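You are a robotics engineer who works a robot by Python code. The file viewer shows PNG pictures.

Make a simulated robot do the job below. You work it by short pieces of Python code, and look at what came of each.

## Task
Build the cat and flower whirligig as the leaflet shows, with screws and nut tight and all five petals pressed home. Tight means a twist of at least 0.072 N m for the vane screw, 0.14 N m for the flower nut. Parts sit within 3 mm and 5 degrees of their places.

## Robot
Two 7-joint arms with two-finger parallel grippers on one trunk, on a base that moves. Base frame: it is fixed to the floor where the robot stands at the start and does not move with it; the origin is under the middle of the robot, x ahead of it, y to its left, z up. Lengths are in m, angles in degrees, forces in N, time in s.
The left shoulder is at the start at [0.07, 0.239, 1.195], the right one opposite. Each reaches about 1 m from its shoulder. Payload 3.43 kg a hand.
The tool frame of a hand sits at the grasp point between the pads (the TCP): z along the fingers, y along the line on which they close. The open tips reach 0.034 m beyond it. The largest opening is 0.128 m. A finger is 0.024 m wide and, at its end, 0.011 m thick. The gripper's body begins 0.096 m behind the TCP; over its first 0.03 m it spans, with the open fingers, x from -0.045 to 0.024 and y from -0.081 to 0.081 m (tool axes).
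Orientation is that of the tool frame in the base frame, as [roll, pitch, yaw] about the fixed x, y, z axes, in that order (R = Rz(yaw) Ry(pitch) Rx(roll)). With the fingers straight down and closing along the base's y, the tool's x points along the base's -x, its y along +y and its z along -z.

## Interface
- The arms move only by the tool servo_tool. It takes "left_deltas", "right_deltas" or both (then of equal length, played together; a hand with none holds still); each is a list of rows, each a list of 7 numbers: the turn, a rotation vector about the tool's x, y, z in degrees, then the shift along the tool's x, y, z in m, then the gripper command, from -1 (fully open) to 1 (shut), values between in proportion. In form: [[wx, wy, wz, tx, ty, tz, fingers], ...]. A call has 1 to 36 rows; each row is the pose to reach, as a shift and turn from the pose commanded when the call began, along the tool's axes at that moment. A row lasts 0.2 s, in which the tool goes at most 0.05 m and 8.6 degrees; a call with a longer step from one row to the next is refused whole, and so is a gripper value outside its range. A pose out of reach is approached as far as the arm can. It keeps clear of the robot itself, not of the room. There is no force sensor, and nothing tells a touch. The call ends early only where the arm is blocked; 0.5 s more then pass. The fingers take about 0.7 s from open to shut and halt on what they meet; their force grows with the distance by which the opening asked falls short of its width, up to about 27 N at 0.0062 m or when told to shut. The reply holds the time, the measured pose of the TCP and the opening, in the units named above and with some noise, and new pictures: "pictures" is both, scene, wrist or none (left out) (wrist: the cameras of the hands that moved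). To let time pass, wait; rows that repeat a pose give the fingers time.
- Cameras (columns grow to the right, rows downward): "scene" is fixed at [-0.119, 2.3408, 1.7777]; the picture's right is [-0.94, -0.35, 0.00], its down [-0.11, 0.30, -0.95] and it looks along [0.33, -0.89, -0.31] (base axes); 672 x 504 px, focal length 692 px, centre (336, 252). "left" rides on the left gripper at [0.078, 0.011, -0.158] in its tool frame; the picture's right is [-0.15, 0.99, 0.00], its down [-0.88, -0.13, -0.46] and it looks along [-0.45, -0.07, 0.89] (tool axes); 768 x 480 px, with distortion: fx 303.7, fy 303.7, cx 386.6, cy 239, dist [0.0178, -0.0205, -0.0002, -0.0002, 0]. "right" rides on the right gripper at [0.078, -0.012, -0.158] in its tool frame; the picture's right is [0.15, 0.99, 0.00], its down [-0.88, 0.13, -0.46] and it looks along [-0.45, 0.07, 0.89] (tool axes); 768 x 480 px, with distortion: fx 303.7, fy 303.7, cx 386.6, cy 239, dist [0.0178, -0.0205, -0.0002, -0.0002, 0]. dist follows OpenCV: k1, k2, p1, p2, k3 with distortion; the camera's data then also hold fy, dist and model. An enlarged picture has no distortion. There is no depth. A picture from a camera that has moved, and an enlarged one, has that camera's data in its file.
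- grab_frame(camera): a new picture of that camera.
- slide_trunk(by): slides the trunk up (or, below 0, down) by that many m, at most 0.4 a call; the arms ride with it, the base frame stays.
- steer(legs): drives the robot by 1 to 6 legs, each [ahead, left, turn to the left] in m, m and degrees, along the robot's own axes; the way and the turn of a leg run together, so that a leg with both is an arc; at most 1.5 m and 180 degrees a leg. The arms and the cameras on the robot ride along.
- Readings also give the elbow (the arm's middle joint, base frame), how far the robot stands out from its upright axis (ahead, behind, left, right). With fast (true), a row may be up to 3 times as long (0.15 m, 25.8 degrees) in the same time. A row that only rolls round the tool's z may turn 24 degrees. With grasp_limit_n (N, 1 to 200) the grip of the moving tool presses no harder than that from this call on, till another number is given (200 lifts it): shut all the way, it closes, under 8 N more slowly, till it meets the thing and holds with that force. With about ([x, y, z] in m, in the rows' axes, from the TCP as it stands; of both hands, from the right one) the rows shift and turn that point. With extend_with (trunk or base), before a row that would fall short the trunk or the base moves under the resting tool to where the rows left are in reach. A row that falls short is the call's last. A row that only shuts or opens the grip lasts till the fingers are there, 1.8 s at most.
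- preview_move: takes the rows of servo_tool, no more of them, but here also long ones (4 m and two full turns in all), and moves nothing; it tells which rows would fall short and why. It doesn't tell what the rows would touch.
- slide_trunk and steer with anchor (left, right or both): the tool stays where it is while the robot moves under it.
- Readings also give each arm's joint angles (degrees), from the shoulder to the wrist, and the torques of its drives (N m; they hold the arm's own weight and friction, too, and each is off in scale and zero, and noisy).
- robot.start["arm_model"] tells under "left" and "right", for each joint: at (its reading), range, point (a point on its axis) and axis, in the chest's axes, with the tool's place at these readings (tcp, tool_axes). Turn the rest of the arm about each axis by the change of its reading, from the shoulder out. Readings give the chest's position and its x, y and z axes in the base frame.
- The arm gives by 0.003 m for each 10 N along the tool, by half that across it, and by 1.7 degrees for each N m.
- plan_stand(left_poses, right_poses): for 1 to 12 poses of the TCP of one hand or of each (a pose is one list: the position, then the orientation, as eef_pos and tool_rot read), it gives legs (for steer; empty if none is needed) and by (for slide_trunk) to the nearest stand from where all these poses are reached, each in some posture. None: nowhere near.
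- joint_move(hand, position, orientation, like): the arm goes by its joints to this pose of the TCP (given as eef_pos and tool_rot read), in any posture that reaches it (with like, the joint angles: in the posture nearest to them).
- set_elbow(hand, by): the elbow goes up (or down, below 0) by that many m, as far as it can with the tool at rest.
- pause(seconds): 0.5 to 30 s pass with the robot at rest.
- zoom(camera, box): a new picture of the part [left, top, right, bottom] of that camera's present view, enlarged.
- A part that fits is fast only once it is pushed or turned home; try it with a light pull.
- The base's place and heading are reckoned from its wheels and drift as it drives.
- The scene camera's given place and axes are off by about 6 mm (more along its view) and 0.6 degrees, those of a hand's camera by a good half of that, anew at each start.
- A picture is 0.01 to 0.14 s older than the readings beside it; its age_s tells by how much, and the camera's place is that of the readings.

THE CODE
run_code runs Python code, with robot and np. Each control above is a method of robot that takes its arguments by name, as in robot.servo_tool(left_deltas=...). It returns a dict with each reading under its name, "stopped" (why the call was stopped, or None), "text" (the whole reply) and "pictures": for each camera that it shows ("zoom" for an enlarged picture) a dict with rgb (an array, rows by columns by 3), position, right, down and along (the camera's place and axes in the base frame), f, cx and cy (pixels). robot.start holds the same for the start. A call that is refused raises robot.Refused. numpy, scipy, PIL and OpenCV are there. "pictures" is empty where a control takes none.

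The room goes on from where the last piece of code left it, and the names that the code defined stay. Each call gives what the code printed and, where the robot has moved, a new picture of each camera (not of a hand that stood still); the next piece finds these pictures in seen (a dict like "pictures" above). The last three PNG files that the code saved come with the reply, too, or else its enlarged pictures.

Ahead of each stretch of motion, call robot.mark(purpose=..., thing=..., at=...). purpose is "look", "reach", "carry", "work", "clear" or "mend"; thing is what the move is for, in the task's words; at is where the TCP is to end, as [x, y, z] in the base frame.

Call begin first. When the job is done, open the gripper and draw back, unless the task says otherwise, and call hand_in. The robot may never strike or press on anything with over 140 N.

Request:
begin()

```text
The code runs in /workdir/runs/start0.
t: 0.0
left_eef_pos: [0.6537, 0.2276, 1.1308]
left_tool_rot: [-179.9, -0.1, -179.9]
left_finger_gap: 0.1279
left_joint angles: [92.5, 33.8, -66.1, 86.8, 90.6, -115.3, 53.5]
left_joint torques: [25.67, -2.69, 7.79, 0.56, 0.12, 0.13, 0.25]
left_elbow: [0.4418, 0.453, 1.2211]
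right_eef_pos: [0.462, -0.2415, 1.1928]
right_tool_rot: [-180.0, -0.1, 180.0]
right_finger_gap: 0.128
right_joint angles: [102.2, 46.6, -64.3, 118.6, -64.2, 115.1, -100.2]
right_joint torques: [22.55, -2.75, 6.65, -3.24, 0.12, 0.41, 0.09]
right_elbow: [0.3748, -0.5325, 1.2759]
trunk travel left (down, up): [-0.675, 0.265]
robot x, y, heading: [-0.0002, -0.0006, -0.1]
stands out: [0.711, 0.299, 0.539, 0.612]
chest position: [0.0065, 0.0001, 1.1942]
chest axes: [[1.0, 0.0, -0.0043], [0.0, 1.0, 0.0002], [0.0043, -0.0002, 1.0]]
at 0 s; pictures: scene, right, left
```

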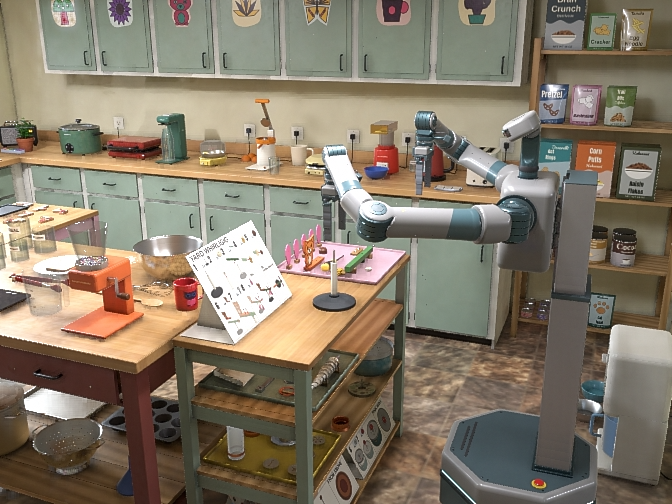

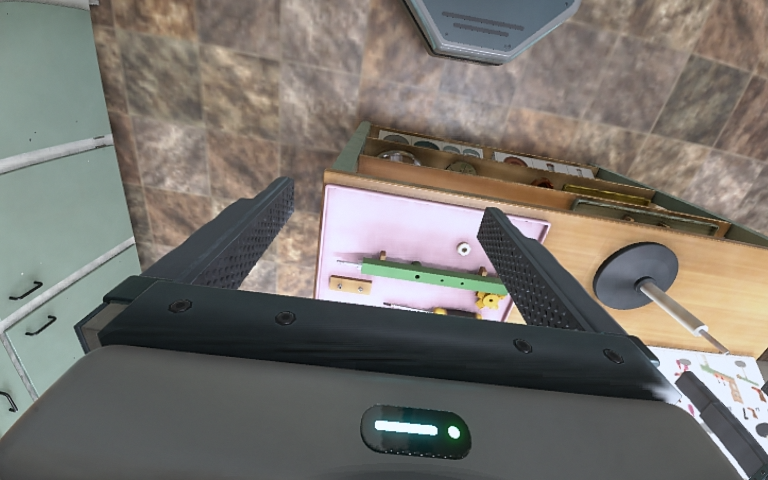

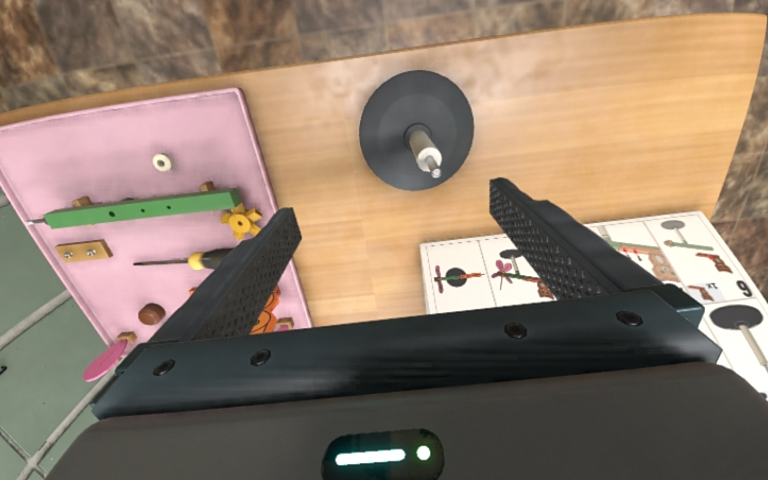

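```python
print(robot.start.keys())
print(robot.start["arm_model"])
from PIL import Image
def z(cam,box,name):
    r=robot.zoom(camera=cam,box=box)
    p=r['pictures']['zoom']
    Image.fromarray(p['rgb']).save(name)
    print(p['rgb'].shape,{k:v for k,v in p.items() if k!='rgb'})
    return p
a=z('scene',[180,215,300,350],'a.png')
b=z('scene',[270,215,410,320],'b.png')
```

```text
dict_keys(['stopped', 'text', 't', 'left_eef_pos', 'left_tool_rot', 'left_finger_gap', 'left_joint angles', 'left_joint torques', 'left_elbow', 'right_eef_pos', 'right_tool_rot', 'right_finger_gap', 'right_joint angles', 'right_joint torques', 'right_elbow', 'trunk travel left (down, up)', 'robot x, y, heading', 'stands out', 'chest position', 'chest axes', 'pictures', 'arm_model'])
{'left': {'at': [92.52, 33.84, -66.07, 86.76, 90.6, -115.3, 53.53], 'range': [[-66.0, 170.0], [-23.0, 147.0], [-147.0, 147.0], [2.0, 144.0], [-164.0, 164.0], [-115.0, 115.0], [-172.0, 172.0]], 'point': [[0.0649, 0.1636, 0.0006], [0.0649, 0.2397, 0.0006], [0.1715, 0.3113, 0.0057], [0.4363, 0.4535, 0.0317], [0.52, 0.3948, 0.0787], [0.6424, 0.2285, 0.1775], [0.6428, 0.2285, 0.1225]], 'axis': [[0.0, -1.0, 0.0002], [-0.0483, 0.0002, 0.9988], [-0.8297, -0.5568, -0.04], [0.2697, -0.3372, -0.902], [-0.5349, 0.7265, -0.4315], [-0.8035, -0.5952, -0.0061], [-0.0076, 0.0, 1.0]], 'slides': [False, False, False, False, False, False, False], 'tcp': [0.6442, 0.2285, -0.0585], 'tool_axes': [[-1.0, -0.0011, -0.0076], [-0.0011, 1.0, 0.0], [0.0076, 0.0, -1.0]]}, 'right': {'at': [102.18, 46.63, -64.25, 118.63, -64.2, 115.1, -100.22], 'range': [[-66.0, 170.0], [-23.0, 147.0], [-147.0, 147.0], [2.0, 144.0], [-164.0, 164.0], [-115.0, 115.0], [-172.0, 172.0]], 'point': [[0.0649, -0.163, 0.0007], [0.0649, -0.2392, 0.0007], [0.1511, -0.3326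, 0.0197], [0.37, -0.5303, 0.0825], [0.4148, -0.4455, 0.1414], [0.4509, -0.2415, 0.2386], [0.4513, -0.2415, 0.1836]], 'axis': [[0.0, -1.0, 0.0002], [0.2151, -0.0002, -0.9766], [0.6707, -0.7268, 0.1479], [-0.5021, -0.2982, 0.8118], [0.1577, 0.8914, 0.425], [-0.9841, 0.1777, -0.0073], [0.0074, -0.0004, -1.0]], 'slides': [False, False, False, False, False, False, False], 'tcp': [0.4526, -0.2416, 0.0026], 'tool_axes': [[-1.0, 0.0002, -0.0074], [0.0002, 1.0, -0.0004], [0.0074, -0.0004, -1.0]]}}
(504, 672, 3) {'position': array([-0.119 ,  2.3408,  1.7777]), 'right': array([-0.938 , -0.3465,  0.    ]), 'down': array([-0.109 ,  0.2951, -0.9492]), 'along': array([ 0.3289, -0.8904, -0.3146]), 'f': 2584.8, 'cx': 694.4, 'cy': 138.1, 'age_s': 0.099}
(504, 672, 3) {'position': array([-0.119 ,  2.3408,  1.7777]), 'right': array([-0.938 , -0.3465,  0.    ]), 'down': array([-0.109 ,  0.2951, -0.9492]), 'along': array([ 0.3289, -0.8904, -0.3146]), 'f': 3323.3, 'cx': 316.8, 'cy': 177.6, 'age_s': 0.099}
at 0 s; pictures: a.png, b.png
```

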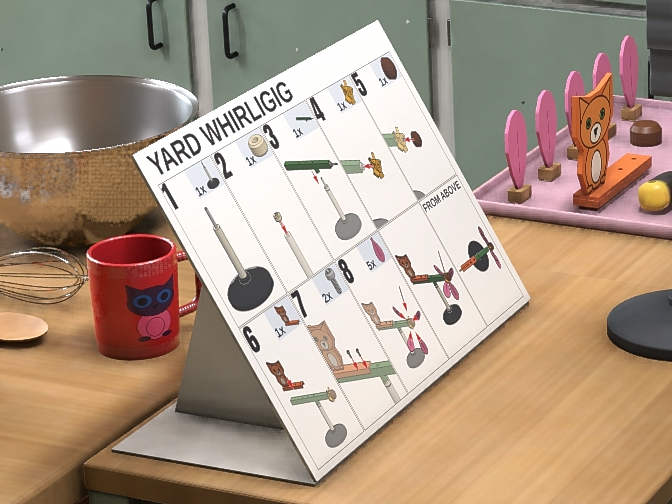

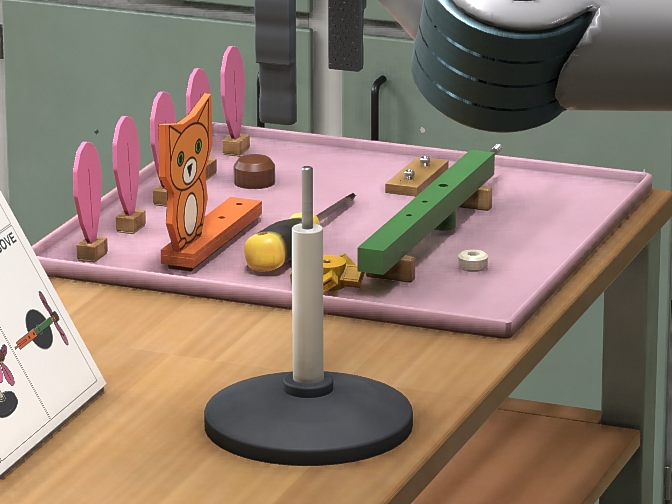

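```python
import cv2
def zz(cam,box,name,scale=1):
    r=robot.zoom(camera=cam,box=box)
    p=r['pictures']['zoom']
    im=Image.fromarray(p['rgb'])
    if scale!=1: im=im.resize((int(im.width*scale),int(im.height*scale)),Image.LANCZOS)
    im.save(name)
    return p
a=zz('scene',[185,222,265,292],'a.png',2)
b=zz('scene',[205,280,295,347],'b.png',2)
c=zz('scene',[225,225,295,302],'c.png',2)
```

```text
at 0 s; pictures: a.png, b.png, c.png
```

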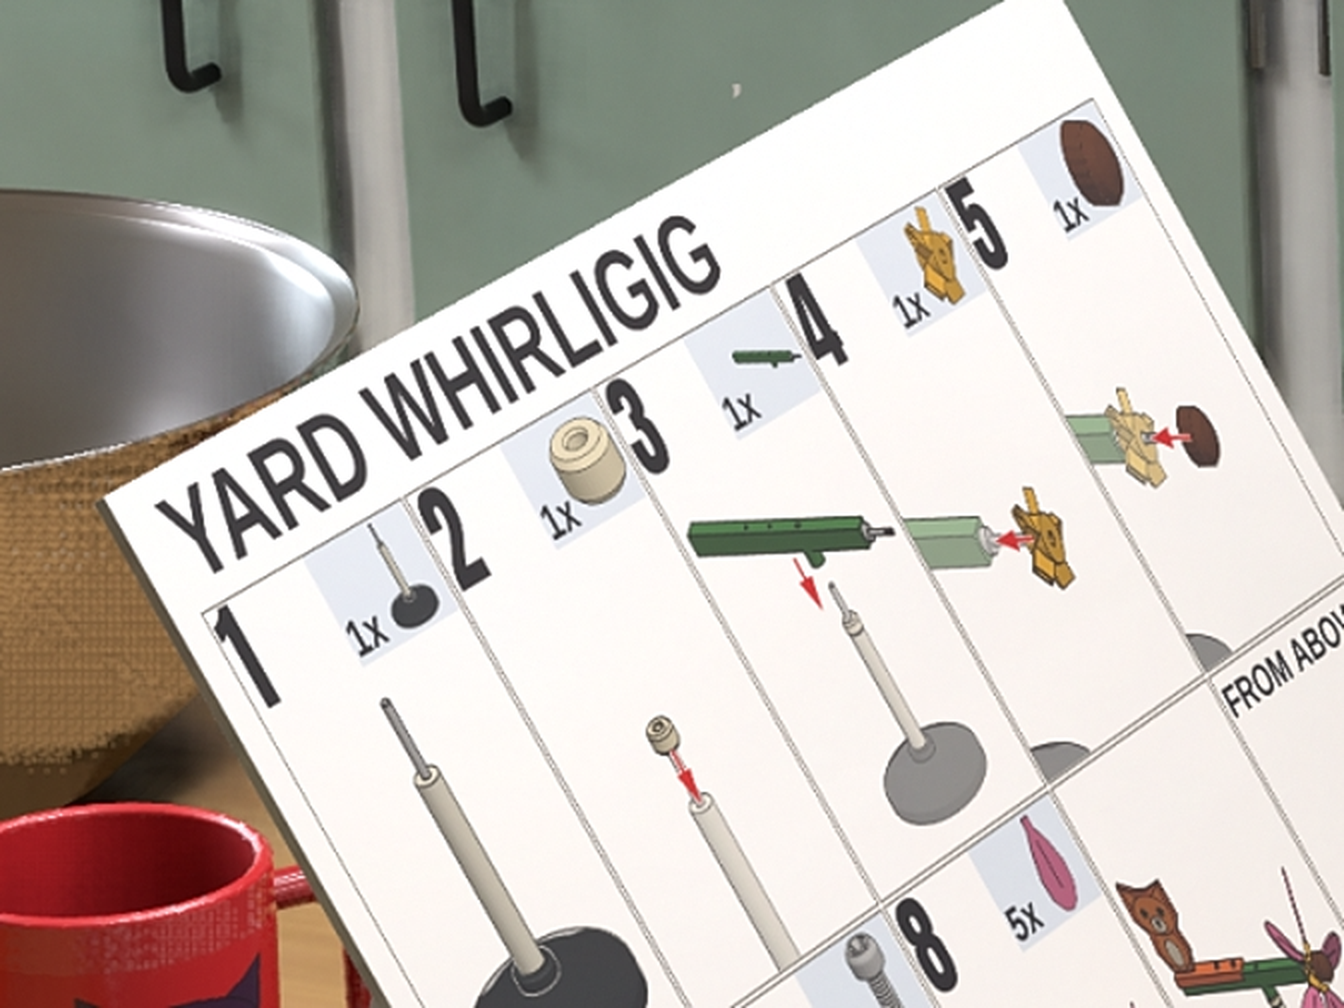

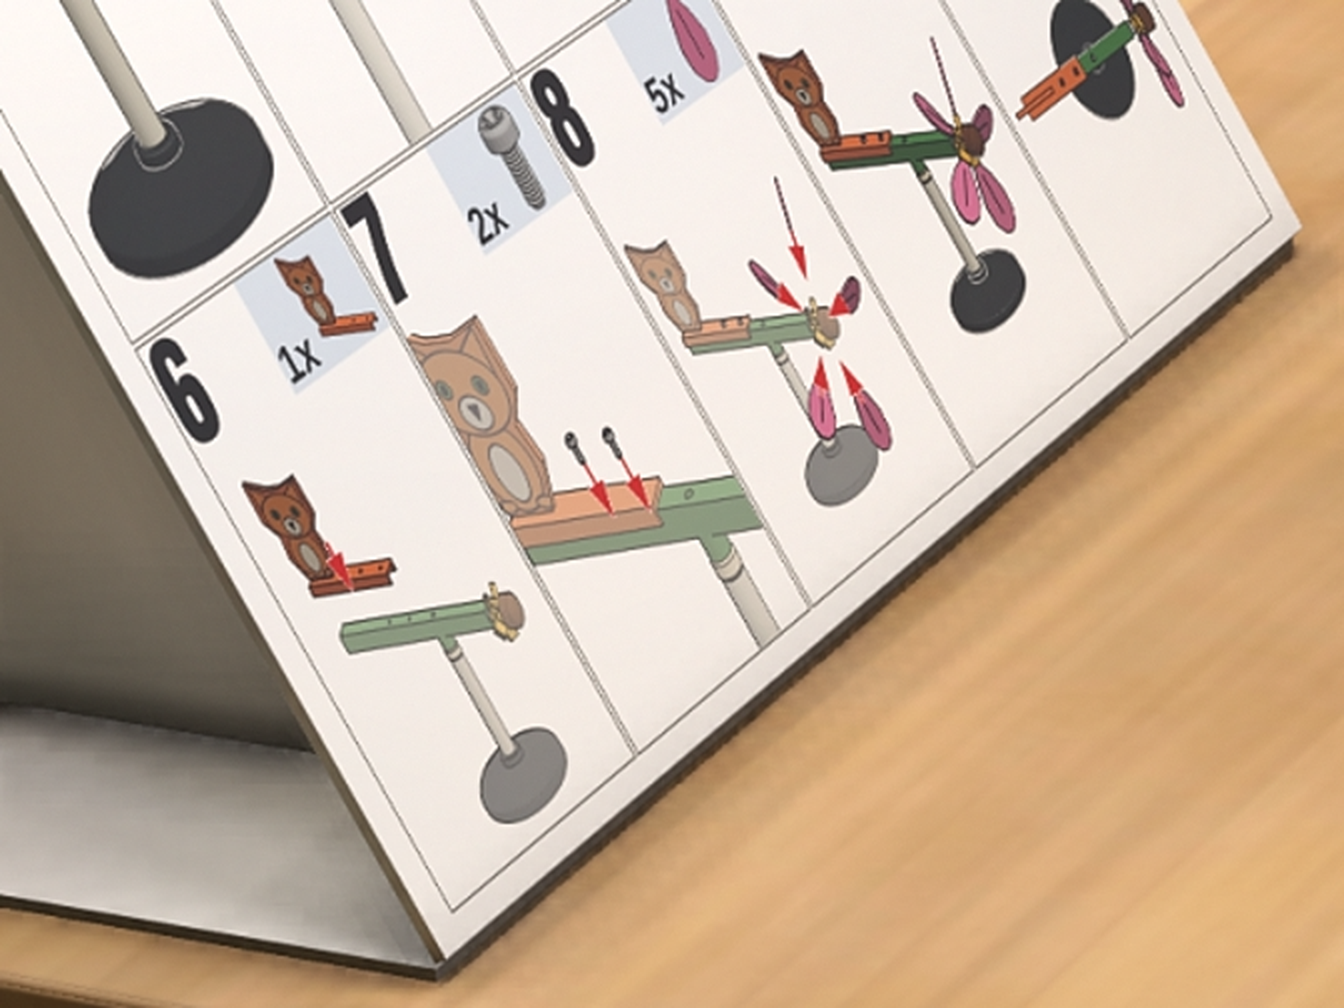

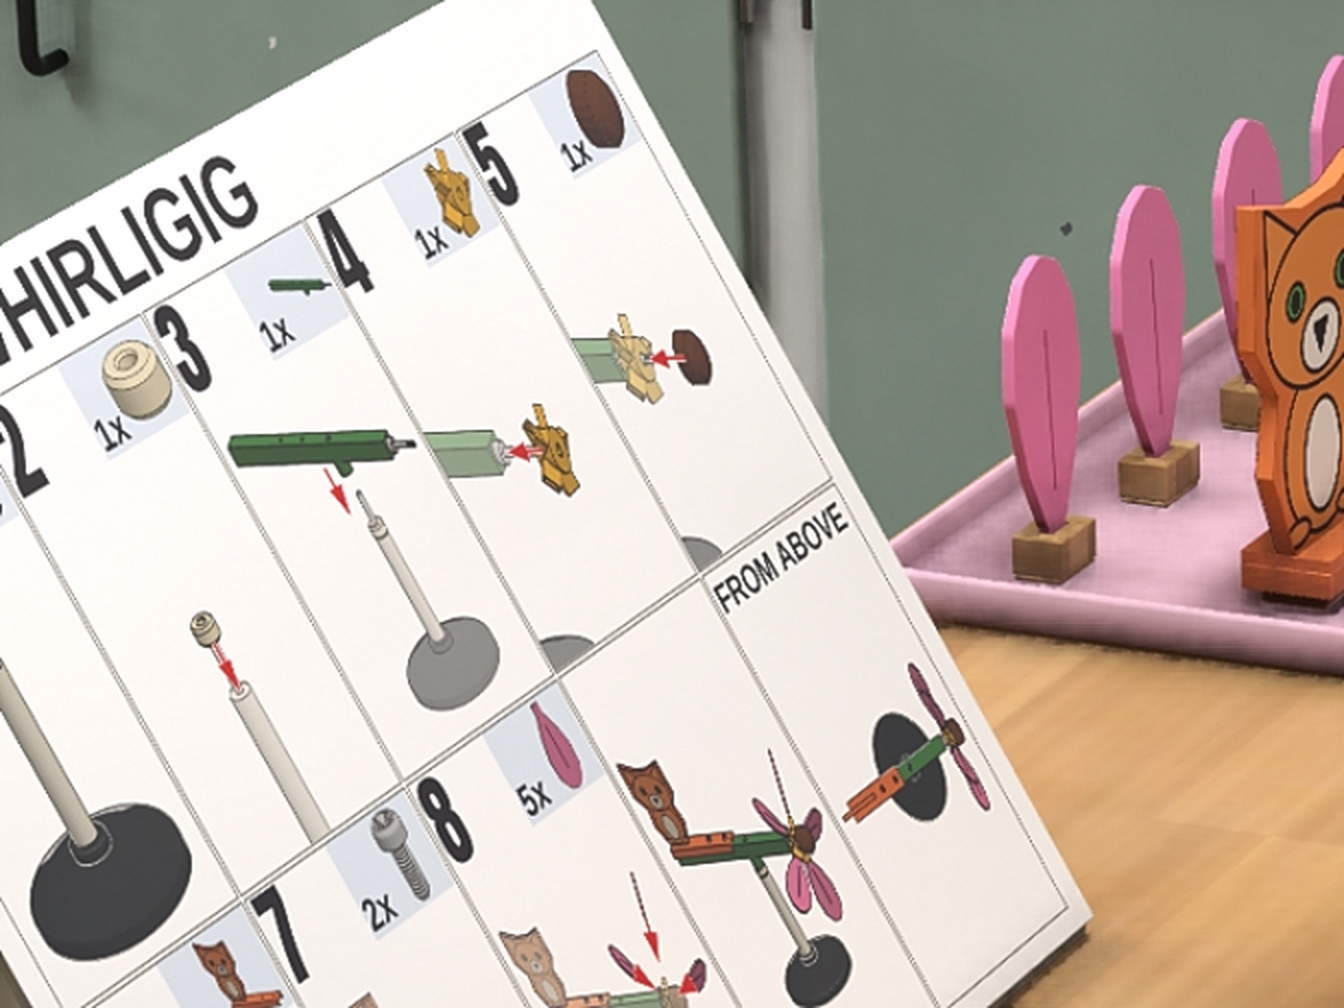

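```python
a=zz('scene',[278,222,348,282],'a.png',2)
b=zz('scene',[318,232,388,285],'b.png',2)
c=zz('scene',[300,245,370,315],'c.png',2)
```

```text
at 0 s; pictures: a.png, b.png, c.png
```

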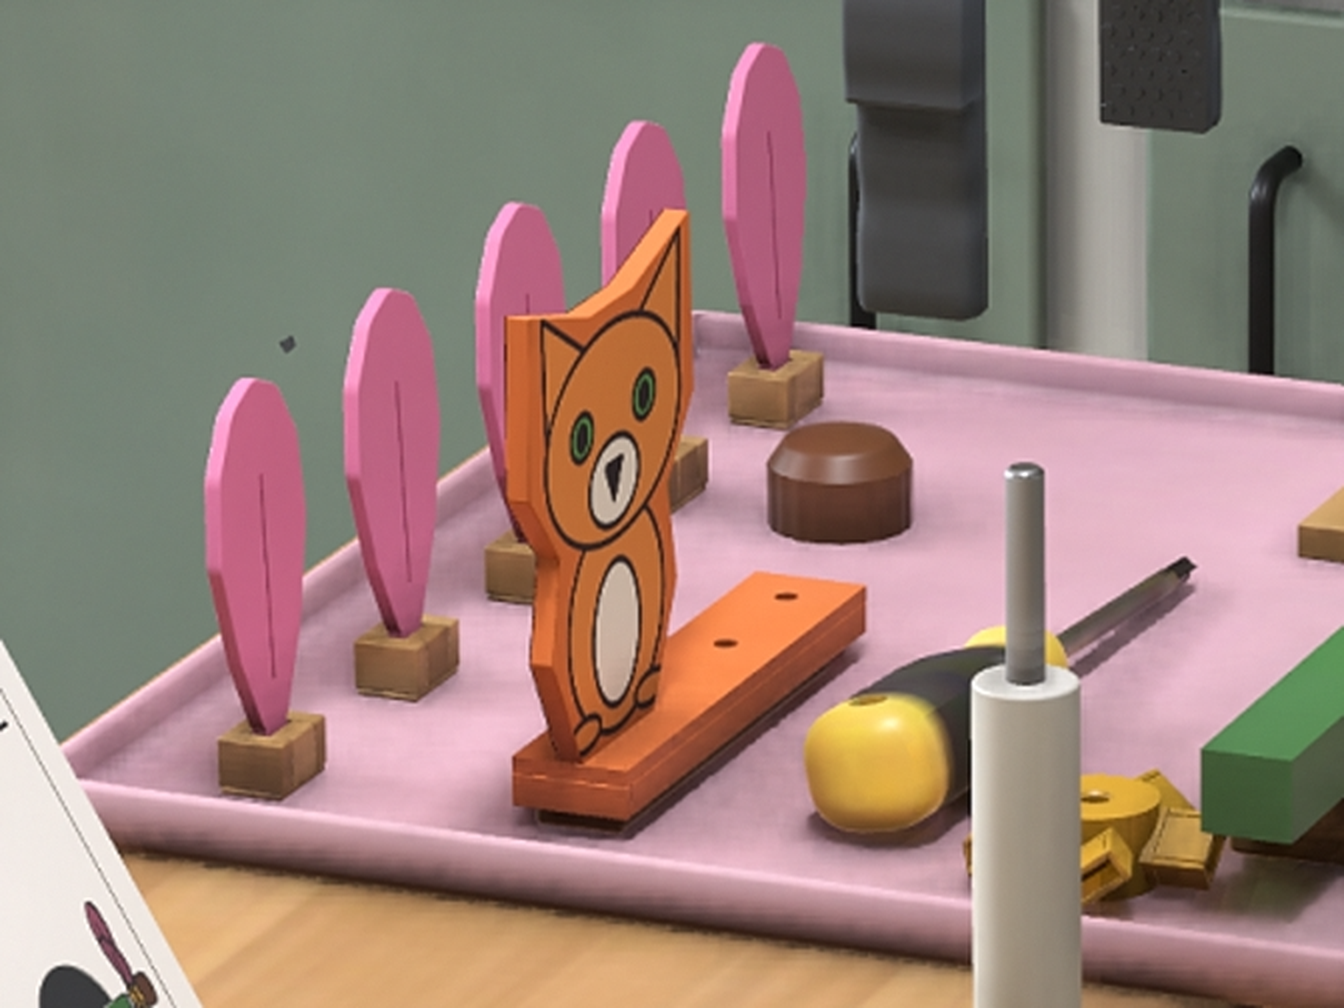

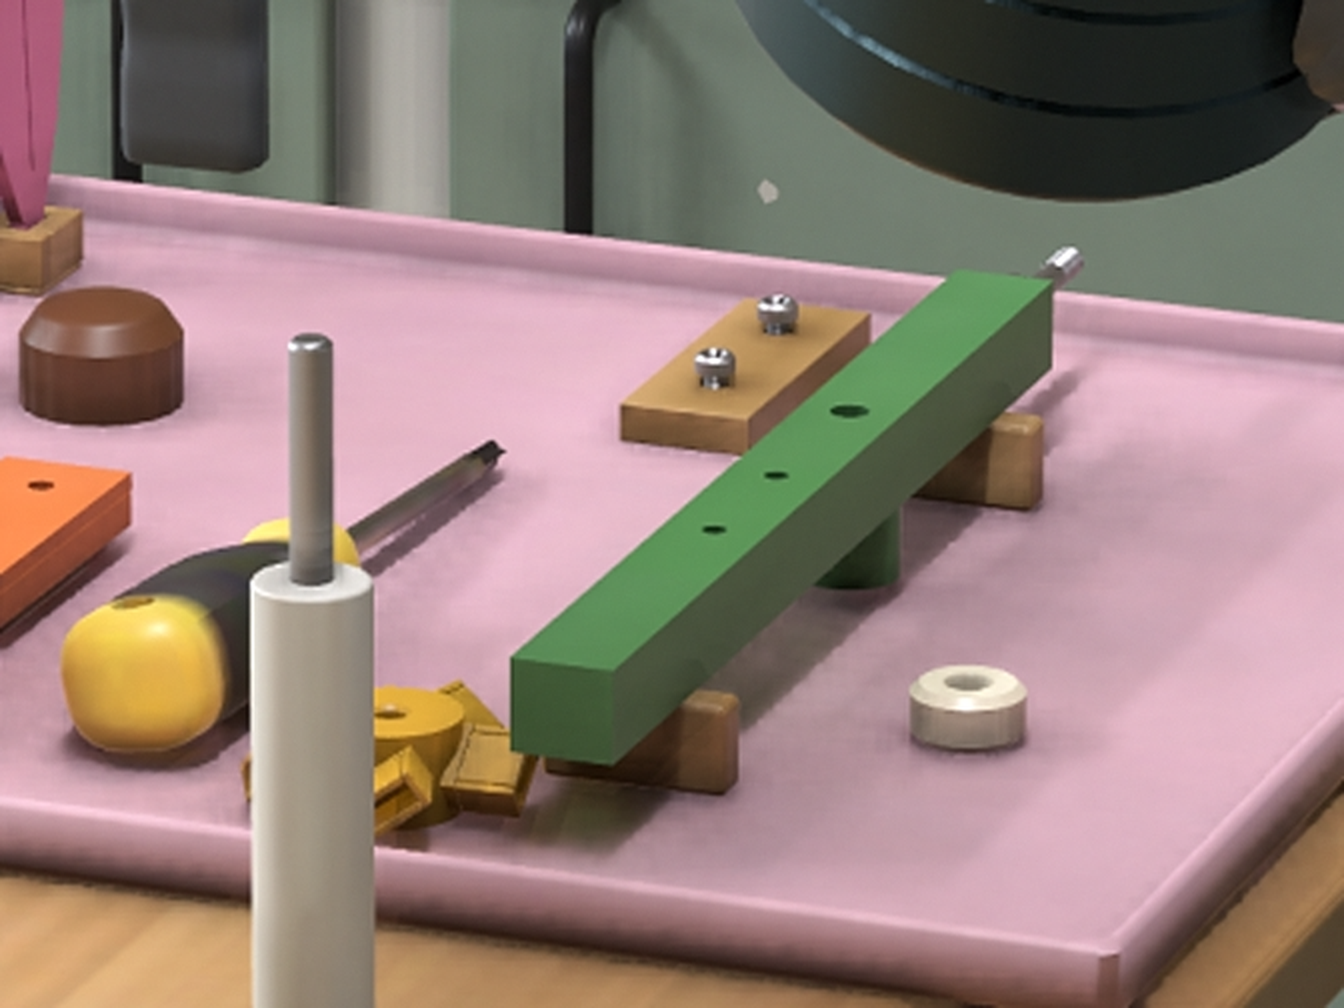

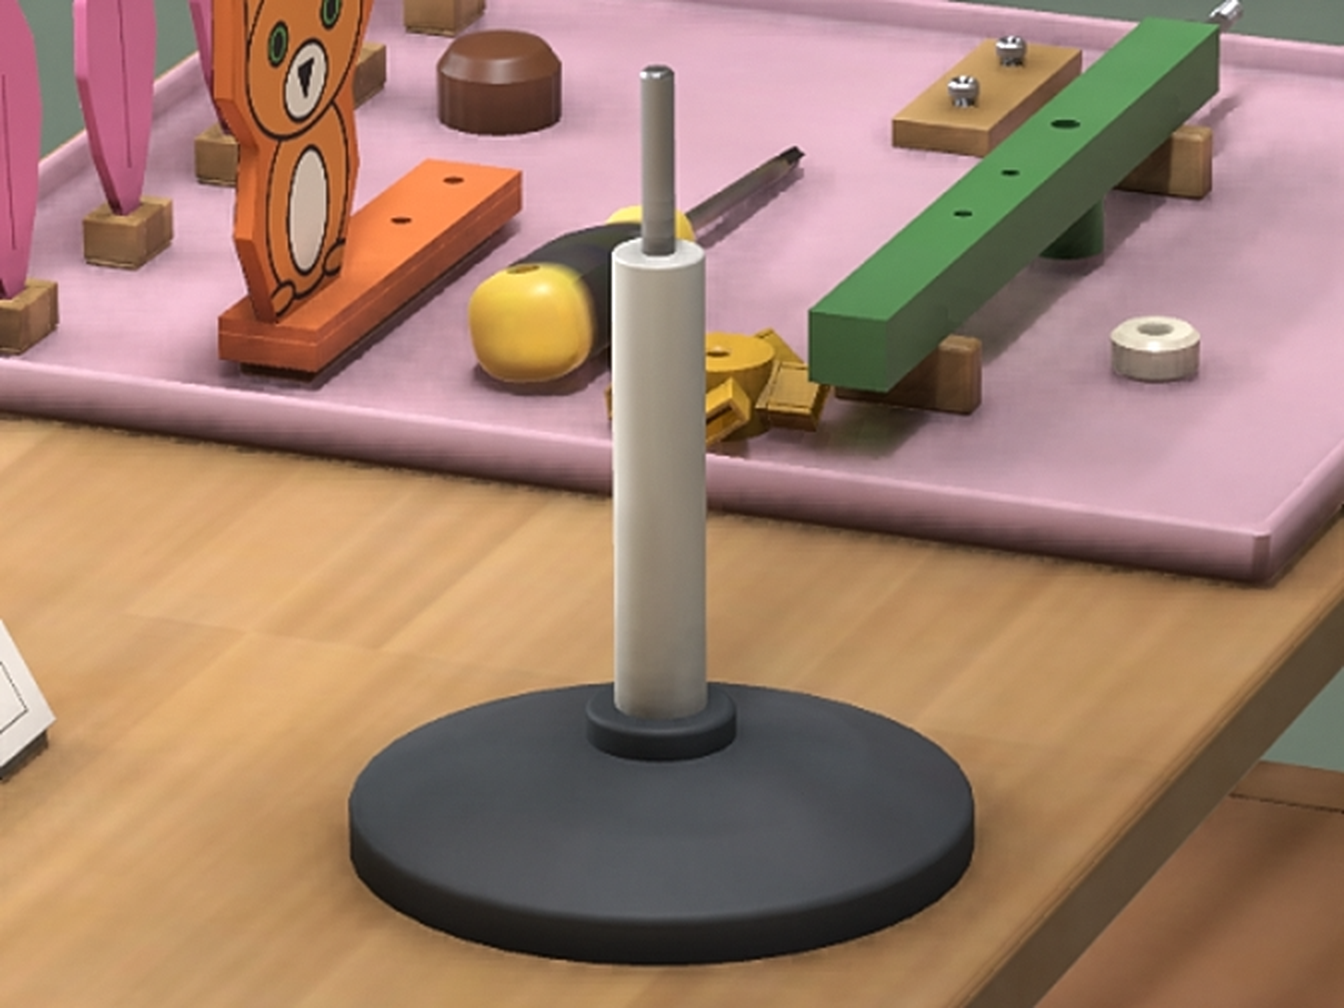

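```python
a=zz('left',[10,130,290,305],'a.png',2)
b=zz('right',[320,220,520,345],'b.png',2)
c=zz('left',[340,60,500,200],'c.png',2)
```

```text
at 0 s; pictures: a.png, b.png, c.png
```

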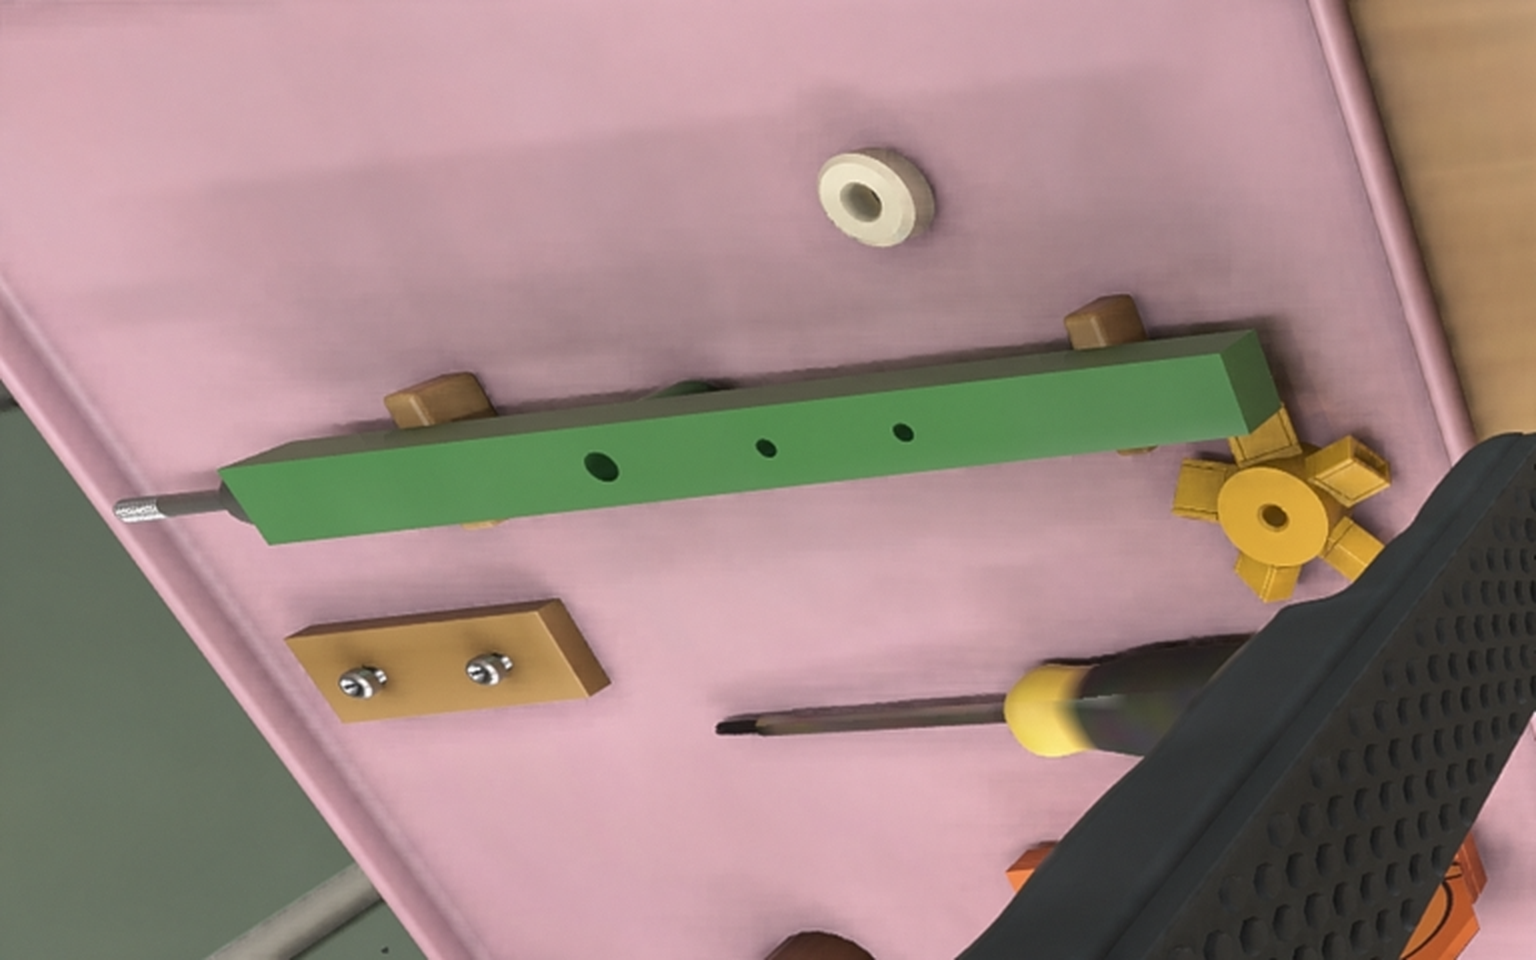

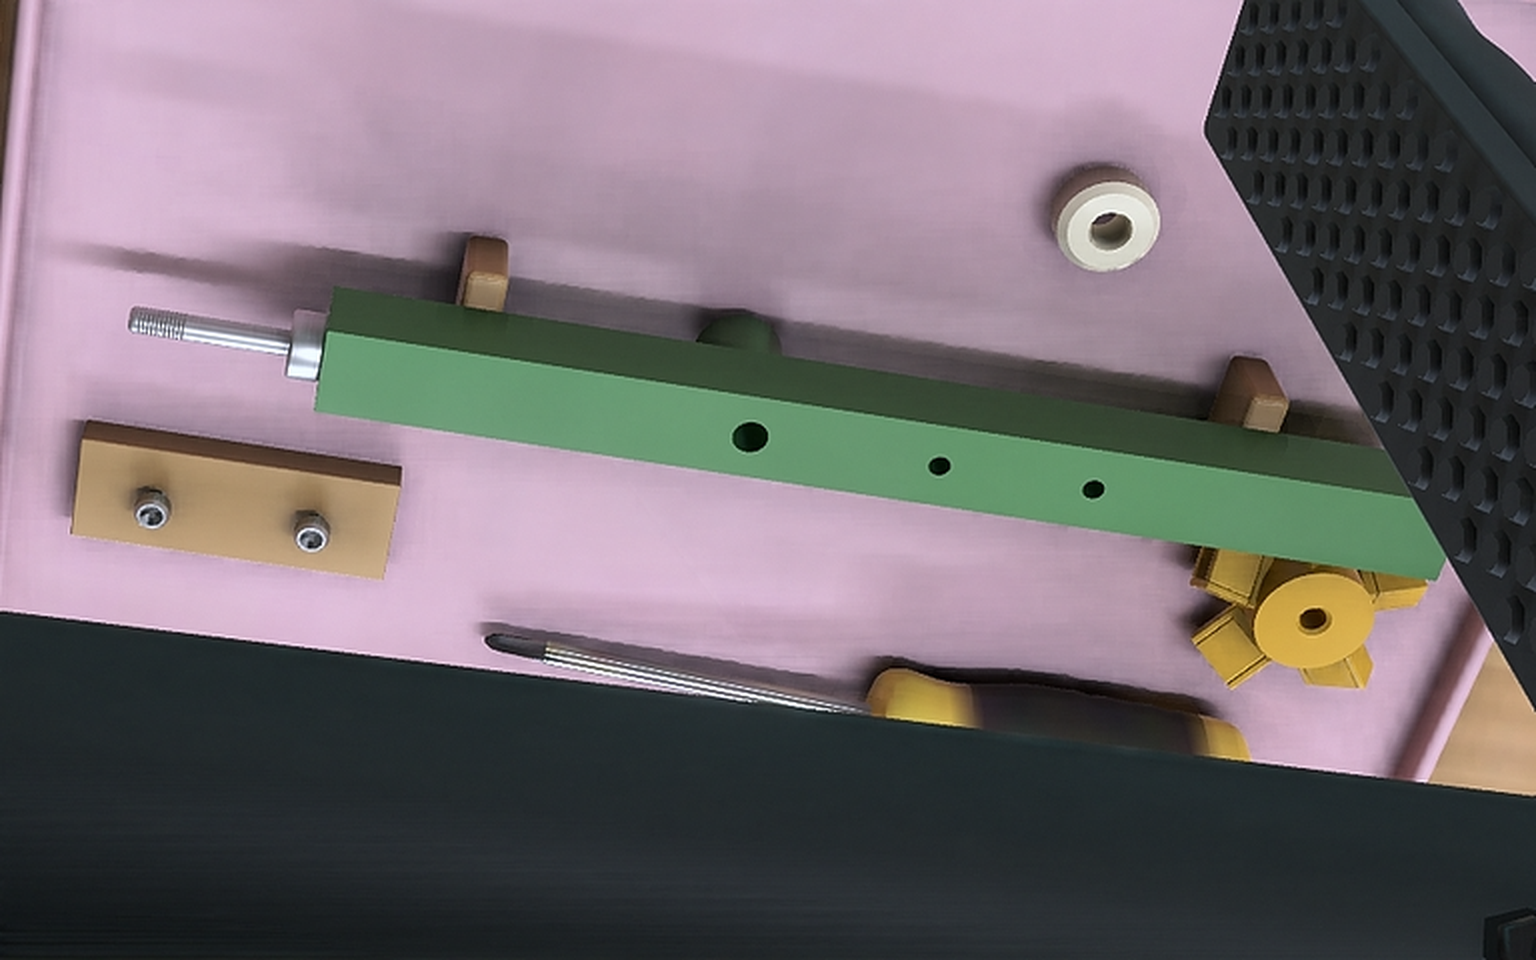

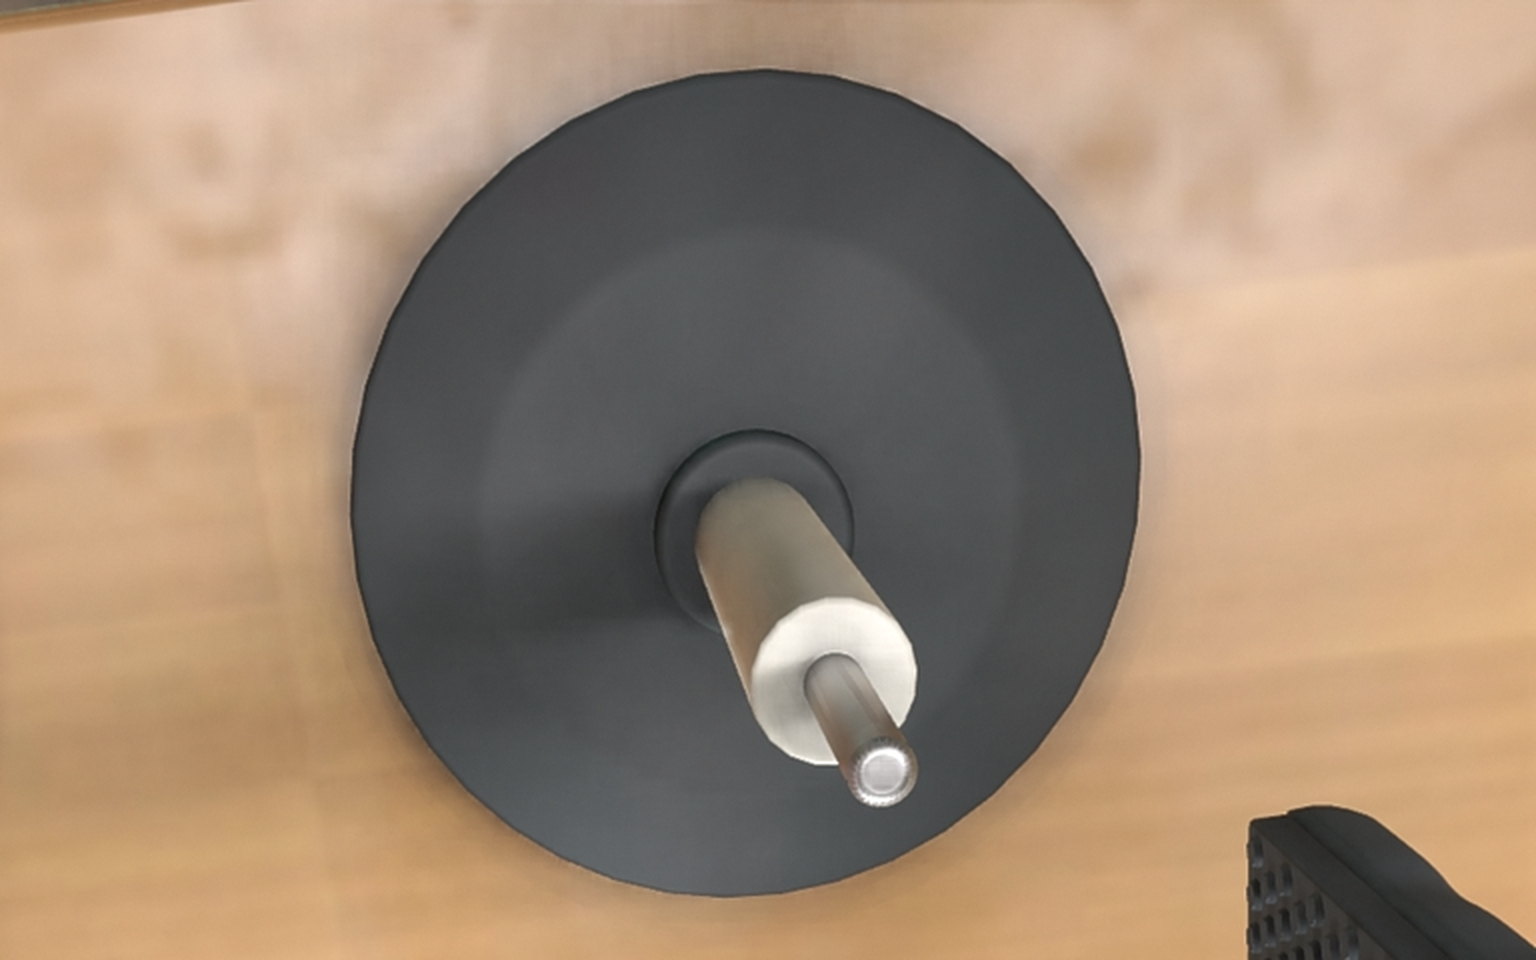

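```python
import time, pickle
r=robot.zoom(camera='left',box=[340,60,500,200])
print(r.keys()); print(r['text'])
print({k:v for k,v in r['pictures']['zoom'].items() if k!='rgb'})
for i in range(5):
    r=robot.grab_frame(camera='right')
    print(r.get('right_eef_pos'),r.get('right_tool_rot'),{k:v for k,v in r['pictures']['right'].items() if k!='rgb'})
print(r['text'])
print([m for m in dir(robot) if not m.startswith('_')])
for c in robot.start['pictures']: print(c,{k:v for k,v in robot.start['pictures'][c].items() if k!='rgb'})
```

```text
dict_keys(['stopped', 'text', '3.45 times; it has an f, cx and cy of its own', 'pictures'])
3.45 times; it has an f, cx and cy of its own
{'position': array([0.5775, 0.2384, 1.2891]), 'right': array([ 0.1446,  0.9895, -0.0011]), 'down': array([ 0.8808, -0.1283,  0.4558]), 'along': array([ 0.4508, -0.0669, -0.8901]), 'f': 1046.5, 'cx': 269.2, 'cy': 614.1, 'age_s': 0.032}
None None {'position': array([ 0.3864, -0.2534,  1.3505]), 'right': array([-0.1456,  0.9894,  0.003 ]), 'down': array([0.8815, 0.1283, 0.4545]), 'along': array([ 0.4493,  0.0688, -0.8907]), 'f': 303.7, 'cx': 386.6, 'cy': 239.0, 'fy': 303.7, 'dist': array([ 0.0178, -0.0205, -0.0002, -0.0002,  0.    ]), 'model': 'radial', 'age_s': 0.021}
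None None {'position': array([ 0.3864, -0.2534,  1.3505]), 'right': array([-0.1456,  0.9894,  0.003 ]), 'down': array([0.8815, 0.1283, 0.4545]), 'along': array([ 0.4493,  0.0688, -0.8907]), 'f': 303.7, 'cx': 386.6, 'cy': 239.0, 'fy': 303.7, 'dist': array([ 0.0178, -0.0205, -0.0002, -0.0002,  0.    ]), 'model': 'radial', 'age_s': 0.021}
None None {'position': array([ 0.3864, -0.2534,  1.3505]), 'right': array([-0.1456,  0.9894,  0.003 ]), 'down': array([0.8815, 0.1283, 0.4545]), 'along': array([ 0.4493,  0.0688, -0.8907]), 'f': 303.7, 'cx': 386.6, 'cy': 239.0, 'fy': 303.7, 'dist': array([ 0.0178, -0.0205, -0.0002, -0.0002,  0.    ]), 'model': 'radial', 'age_s': 0.021}
None None {'position': array([ 0.3864, -0.2534,  1.3505]), 'right': array([-0.1456,  0.9894,  0.003 ]), 'down': array([0.8815, 0.1283, 0.4545]), 'along': array([ 0.4493,  0.0688, -0.8907]), 'f': 303.7, 'cx': 386.6, 'cy': 239.0, 'fy': 303.7, 'dist': array([ 0.0178, -0.0205, -0.0002, -0.0002,  0.    ]), 'model': 'radial', 'age_s': 0.021}
None None {'position': array([ 0.3864, -0.2534,  1.3505]), 'right': array([-0.1456,  0.9894,  0.003 ]), 'down': array([0.8815, 0.1283, 0.4545]), 'along': array([ 0.4493,  0.0688, -0.8907]), 'f': 303.7, 'cx': 386.6, 'cy': 239.0, 'fy': 303.7, 'dist': array([ 0.0178, -0.0205, -0.0002, -0.0002,  0.    ]), 'model': 'radial', 'age_s': 0.021}
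taken
['Refused', 'start']
scene {'position': array([-0.119 ,  2.3408,  1.7777]), 'right': array([-0.938 , -0.3465,  0.    ]), 'down': array([-0.109 ,  0.2951, -0.9492]), 'along': array([ 0.3289, -0.8904, -0.3146]), 'f': 692.4, 'cx': 336.0, 'cy': 252.0, 'age_s': 0.099}
right {'position': array([ 0.3864, -0.2534,  1.3505]), 'right': array([-0.1456,  0.9894,  0.003 ]), 'down': array([0.8815, 0.1283, 0.4545]), 'along': array([ 0.4493,  0.0688, -0.8907]), 'f': 303.7, 'cx': 386.6, 'cy': 239.0, 'fy': 303.7, 'dist': array([ 0.0178, -0.0205, -0.0002, -0.0002,  0.    ]), 'model': 'radial', 'age_s': 0.021}
left {'position': array([0.5775, 0.2384, 1.2891]), 'right': array([ 0.1446,  0.9895, -0.0011]), 'down': array([ 0.8808, -0.1283,  0.4558]), 'along': array([ 0.4508, -0.0669, -0.8901]), 'f': 303.7, 'cx': 386.6, 'cy': 239.0, 'fy': 303.7, 'dist': array([ 0.0178, -0.0205, -0.0002, -0.0002,  0.    ]), 'model': 'radial', 'age_s': 0.032}
at 0 s; pictures: 013_zoom.png
```

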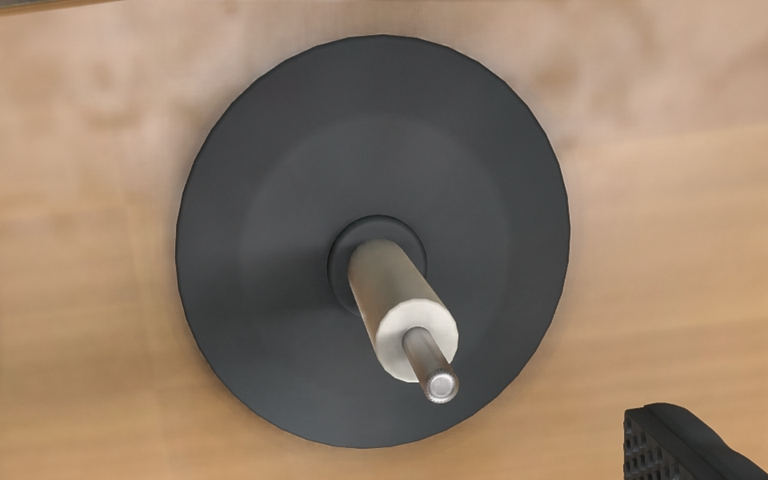

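```python
lib = r'''
import numpy as np, cv2, pickle
from PIL import Image, ImageDraw
from scipy.spatial.transform import Rotation as Rot
from scipy.optimize import least_squares
np.set_printoptions(precision=4,suppress=True,linewidth=150)
def rpy2R(r): return Rot.from_euler('xyz',r,degrees=True).as_matrix()
def R2rpy(R): return Rot.from_matrix(R).as_euler('xyz',degrees=True)
def rv(v): return Rot.from_rotvec(np.radians(np.array(v,float))).as_matrix()
def Rx(a): return rv([a,0,0])
def Ry(a): return rv([0,a,0])
def Rz(a): return rv([0,0,a])
def unit(v): v=np.array(v,float); return v/np.linalg.norm(v)
def A(*a): return np.array(a,float)
def ortho(M):
    u,s,vt=np.linalg.svd(M); return u@vt
def rec(cam,p):
    d=dict(cam=cam,rgb=p['rgb'].copy(),pos=np.array(p['position'],float),R=ortho(np.array([p['right'],p['down'],p['along']],float).T),f=p['f'],cx=p['cx'],cy=p['cy'],dist=p.get('dist'))
    d['st']={k:(np.array(v) if isinstance(v,(list,np.ndarray)) else v) for k,v in ST.items()}
    S.append(d); return len(S)-1
def snap(cam,box=None):
    if box is None:
        r=robot.grab_frame(camera=cam); return rec(cam,r['pictures'][cam])
    r=robot.zoom(camera=cam,box=[int(round(b)) for b in box]); return rec(cam,r['pictures']['zoom'])
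def cpose(s,cal=None):
    c=(cal or CAL)[s['cam']]
    return s['pos']+s['R']@c[:3], s['R']@rv(c[3:6])
def proj(i,P,cal=None):
    s=S[i] if not isinstance(i,dict) else i
    o,R=cpose(s,cal); q=(np.atleast_2d(P)-o)@R
    x=q[:,0]/q[:,2]; y=q[:,1]/q[:,2]
    if s.get('dist') is not None:
        k1,k2,p1,p2,k3=s['dist']; r2=x*x+y*y; g=1+k1*r2+k2*r2*r2
        x,y=x*g+2*p1*x*y+p2*(r2+2*x*x), y*g+p1*(r2+2*y*y)+2*p2*x*y
    out=np.stack([s['cx']+s['f']*x,s['cy']+s['f']*y],1)
    return out[0] if np.ndim(P)==1 else out
def ray(i,uv,cal=None):
    s=S[i]; o,R=cpose(s,cal)
    x=(uv[0]-s['cx'])/s['f']; y=(uv[1]-s['cy'])/s['f']
    if s.get('dist') is not None:
        x,y=cv2.undistortPoints(np.array([[[x,y]]],float),np.eye(3),np.array(s['dist'],float))[0,0]
    return o,unit(R@A(x,y,1))
def onplane(i,uv,p0,n=(0,0,1)):
    o,d=ray(i,uv); n=np.array(n,float)
    if np.ndim(p0)==0: p0=A(0,0,p0)
    return o+d*((p0-o)@n)/(d@n)
def tri(obs,cal=None,verbose=True):
    M=np.zeros((3,3)); b=np.zeros(3); rs=[]
    for i,uv in obs:
        o,d=ray(i,uv,cal); Pm=np.eye(3)-np.outer(d,d); M+=Pm; b+=Pm@o; rs.append((o,Pm))
    X=np.linalg.solve(M,b)
    if verbose: print(' ',X,'miss mm',np.round([1000*np.linalg.norm(Pm@(X-o)) for o,Pm in rs],2))
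    return X
def show(i,name,crop=None,scale=2,pts=None,lines=None,ticks=True,gamma=1):
    s=S[i]; a=s['rgb']
    if gamma!=1: a=(255*(a/255.)**gamma).astype(np.uint8)
    im=Image.fromarray(a)
    if crop is None: crop=[0,0,im.width,im.height]
    crop=[int(c) for c in crop]
    im=im.crop(crop); im=im.resize((int(im.width*scale),int(im.height*scale)),Image.BICUBIC)
    d=ImageDraw.Draw(im)
    T=lambda uv:((uv[0]-crop[0])*scale,(uv[1]-crop[1])*scale)
    if ticks:
        step=50 if scale<=2.5 else (20 if scale<6 else 10)
        for u in range(-(-crop[0]//step)*step,crop[2],step):
            x=T((u,0))[0]; d.line([x,0,x,8],fill=(0,255,255)); d.text((x+2,8),str(u),fill=(0,255,255))
        for v in range(-(-crop[1]//step)*step,crop[3],step):
            y=T((0,v))[1]; d.line([0,y,8,y],fill=(0,255,255)); d.text((10,y-5),str(v),fill=(0,255,255))
    if pts is not None:
        for uv in proj(i,np.atleast_2d(pts)):
            x,y=T(uv); d.line([x-6,y,x+6,y],fill=(255,0,0)); d.line([x,y-6,x,y+6],fill=(255,0,0))
    if lines is not None:
        for L in lines:
            d.line([T(uv) for uv in proj(i,np.array(L))],fill=(0,0,255))
    d.text((im.width-70,im.height-14),'#%d %s'%(i,s['cam']),fill=(255,255,0))
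    if name: im.save(name)
    return im
def circ(c,r,n=(0,0,1),N=40):
    n=unit(n); a=unit(np.cross(n,[1,0,0] if abs(n[0])<.9 else [0,1,0])); b=np.cross(n,a)
    t=np.linspace(0,2*np.pi,N+1)
    return np.array(c)+r*(np.outer(np.cos(t),a)+np.outer(np.sin(t),b))
def upd(r):
    for k,v in r.items():
        if k not in('pictures','text','arm_model'): ST[k]=v
'''
open('lib0.py','w').write(lib)
S=[]; ST={}; CAL={'left':np.zeros(6),'right':np.zeros(6),'scene':np.zeros(6)}
exec(lib)
upd(robot.start)
for c in ['scene','left','right']: print(c,snap(c))
ids={}
ids['sc1']=snap('scene',[276,215,388,299])
ids['sc2']=snap('scene',[290,235,402,319])
ids['l1']=snap('left',[15,190,143,270])
ids['l2']=snap('left',[140,140,268,220])
ids['l3']=snap('left',[150,195,278,275])
ids['l4']=snap('left',[360,110,488,190])
ids['l5']=snap('left',[60,290,220,390])
ids['r1']=snap('right',[320,235,448,315])
ids['r2']=snap('right',[400,235,528,315])
ids['r3']=snap('right',[585,235,745,365])
print(ids)
show(ids['sc1'],'a.png');show(ids['sc2'],'b.png');show(ids['r3'],'c.png')
```

```text
scene 0
left 1
right 2
{'sc1': 3, 'sc2': 4, 'l1': 5, 'l2': 6, 'l3': 7, 'l4': 8, 'l5': 9, 'r1': 10, 'r2': 11, 'r3': 12}
at 0 s; pictures: a.png, b.png, c.png
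```

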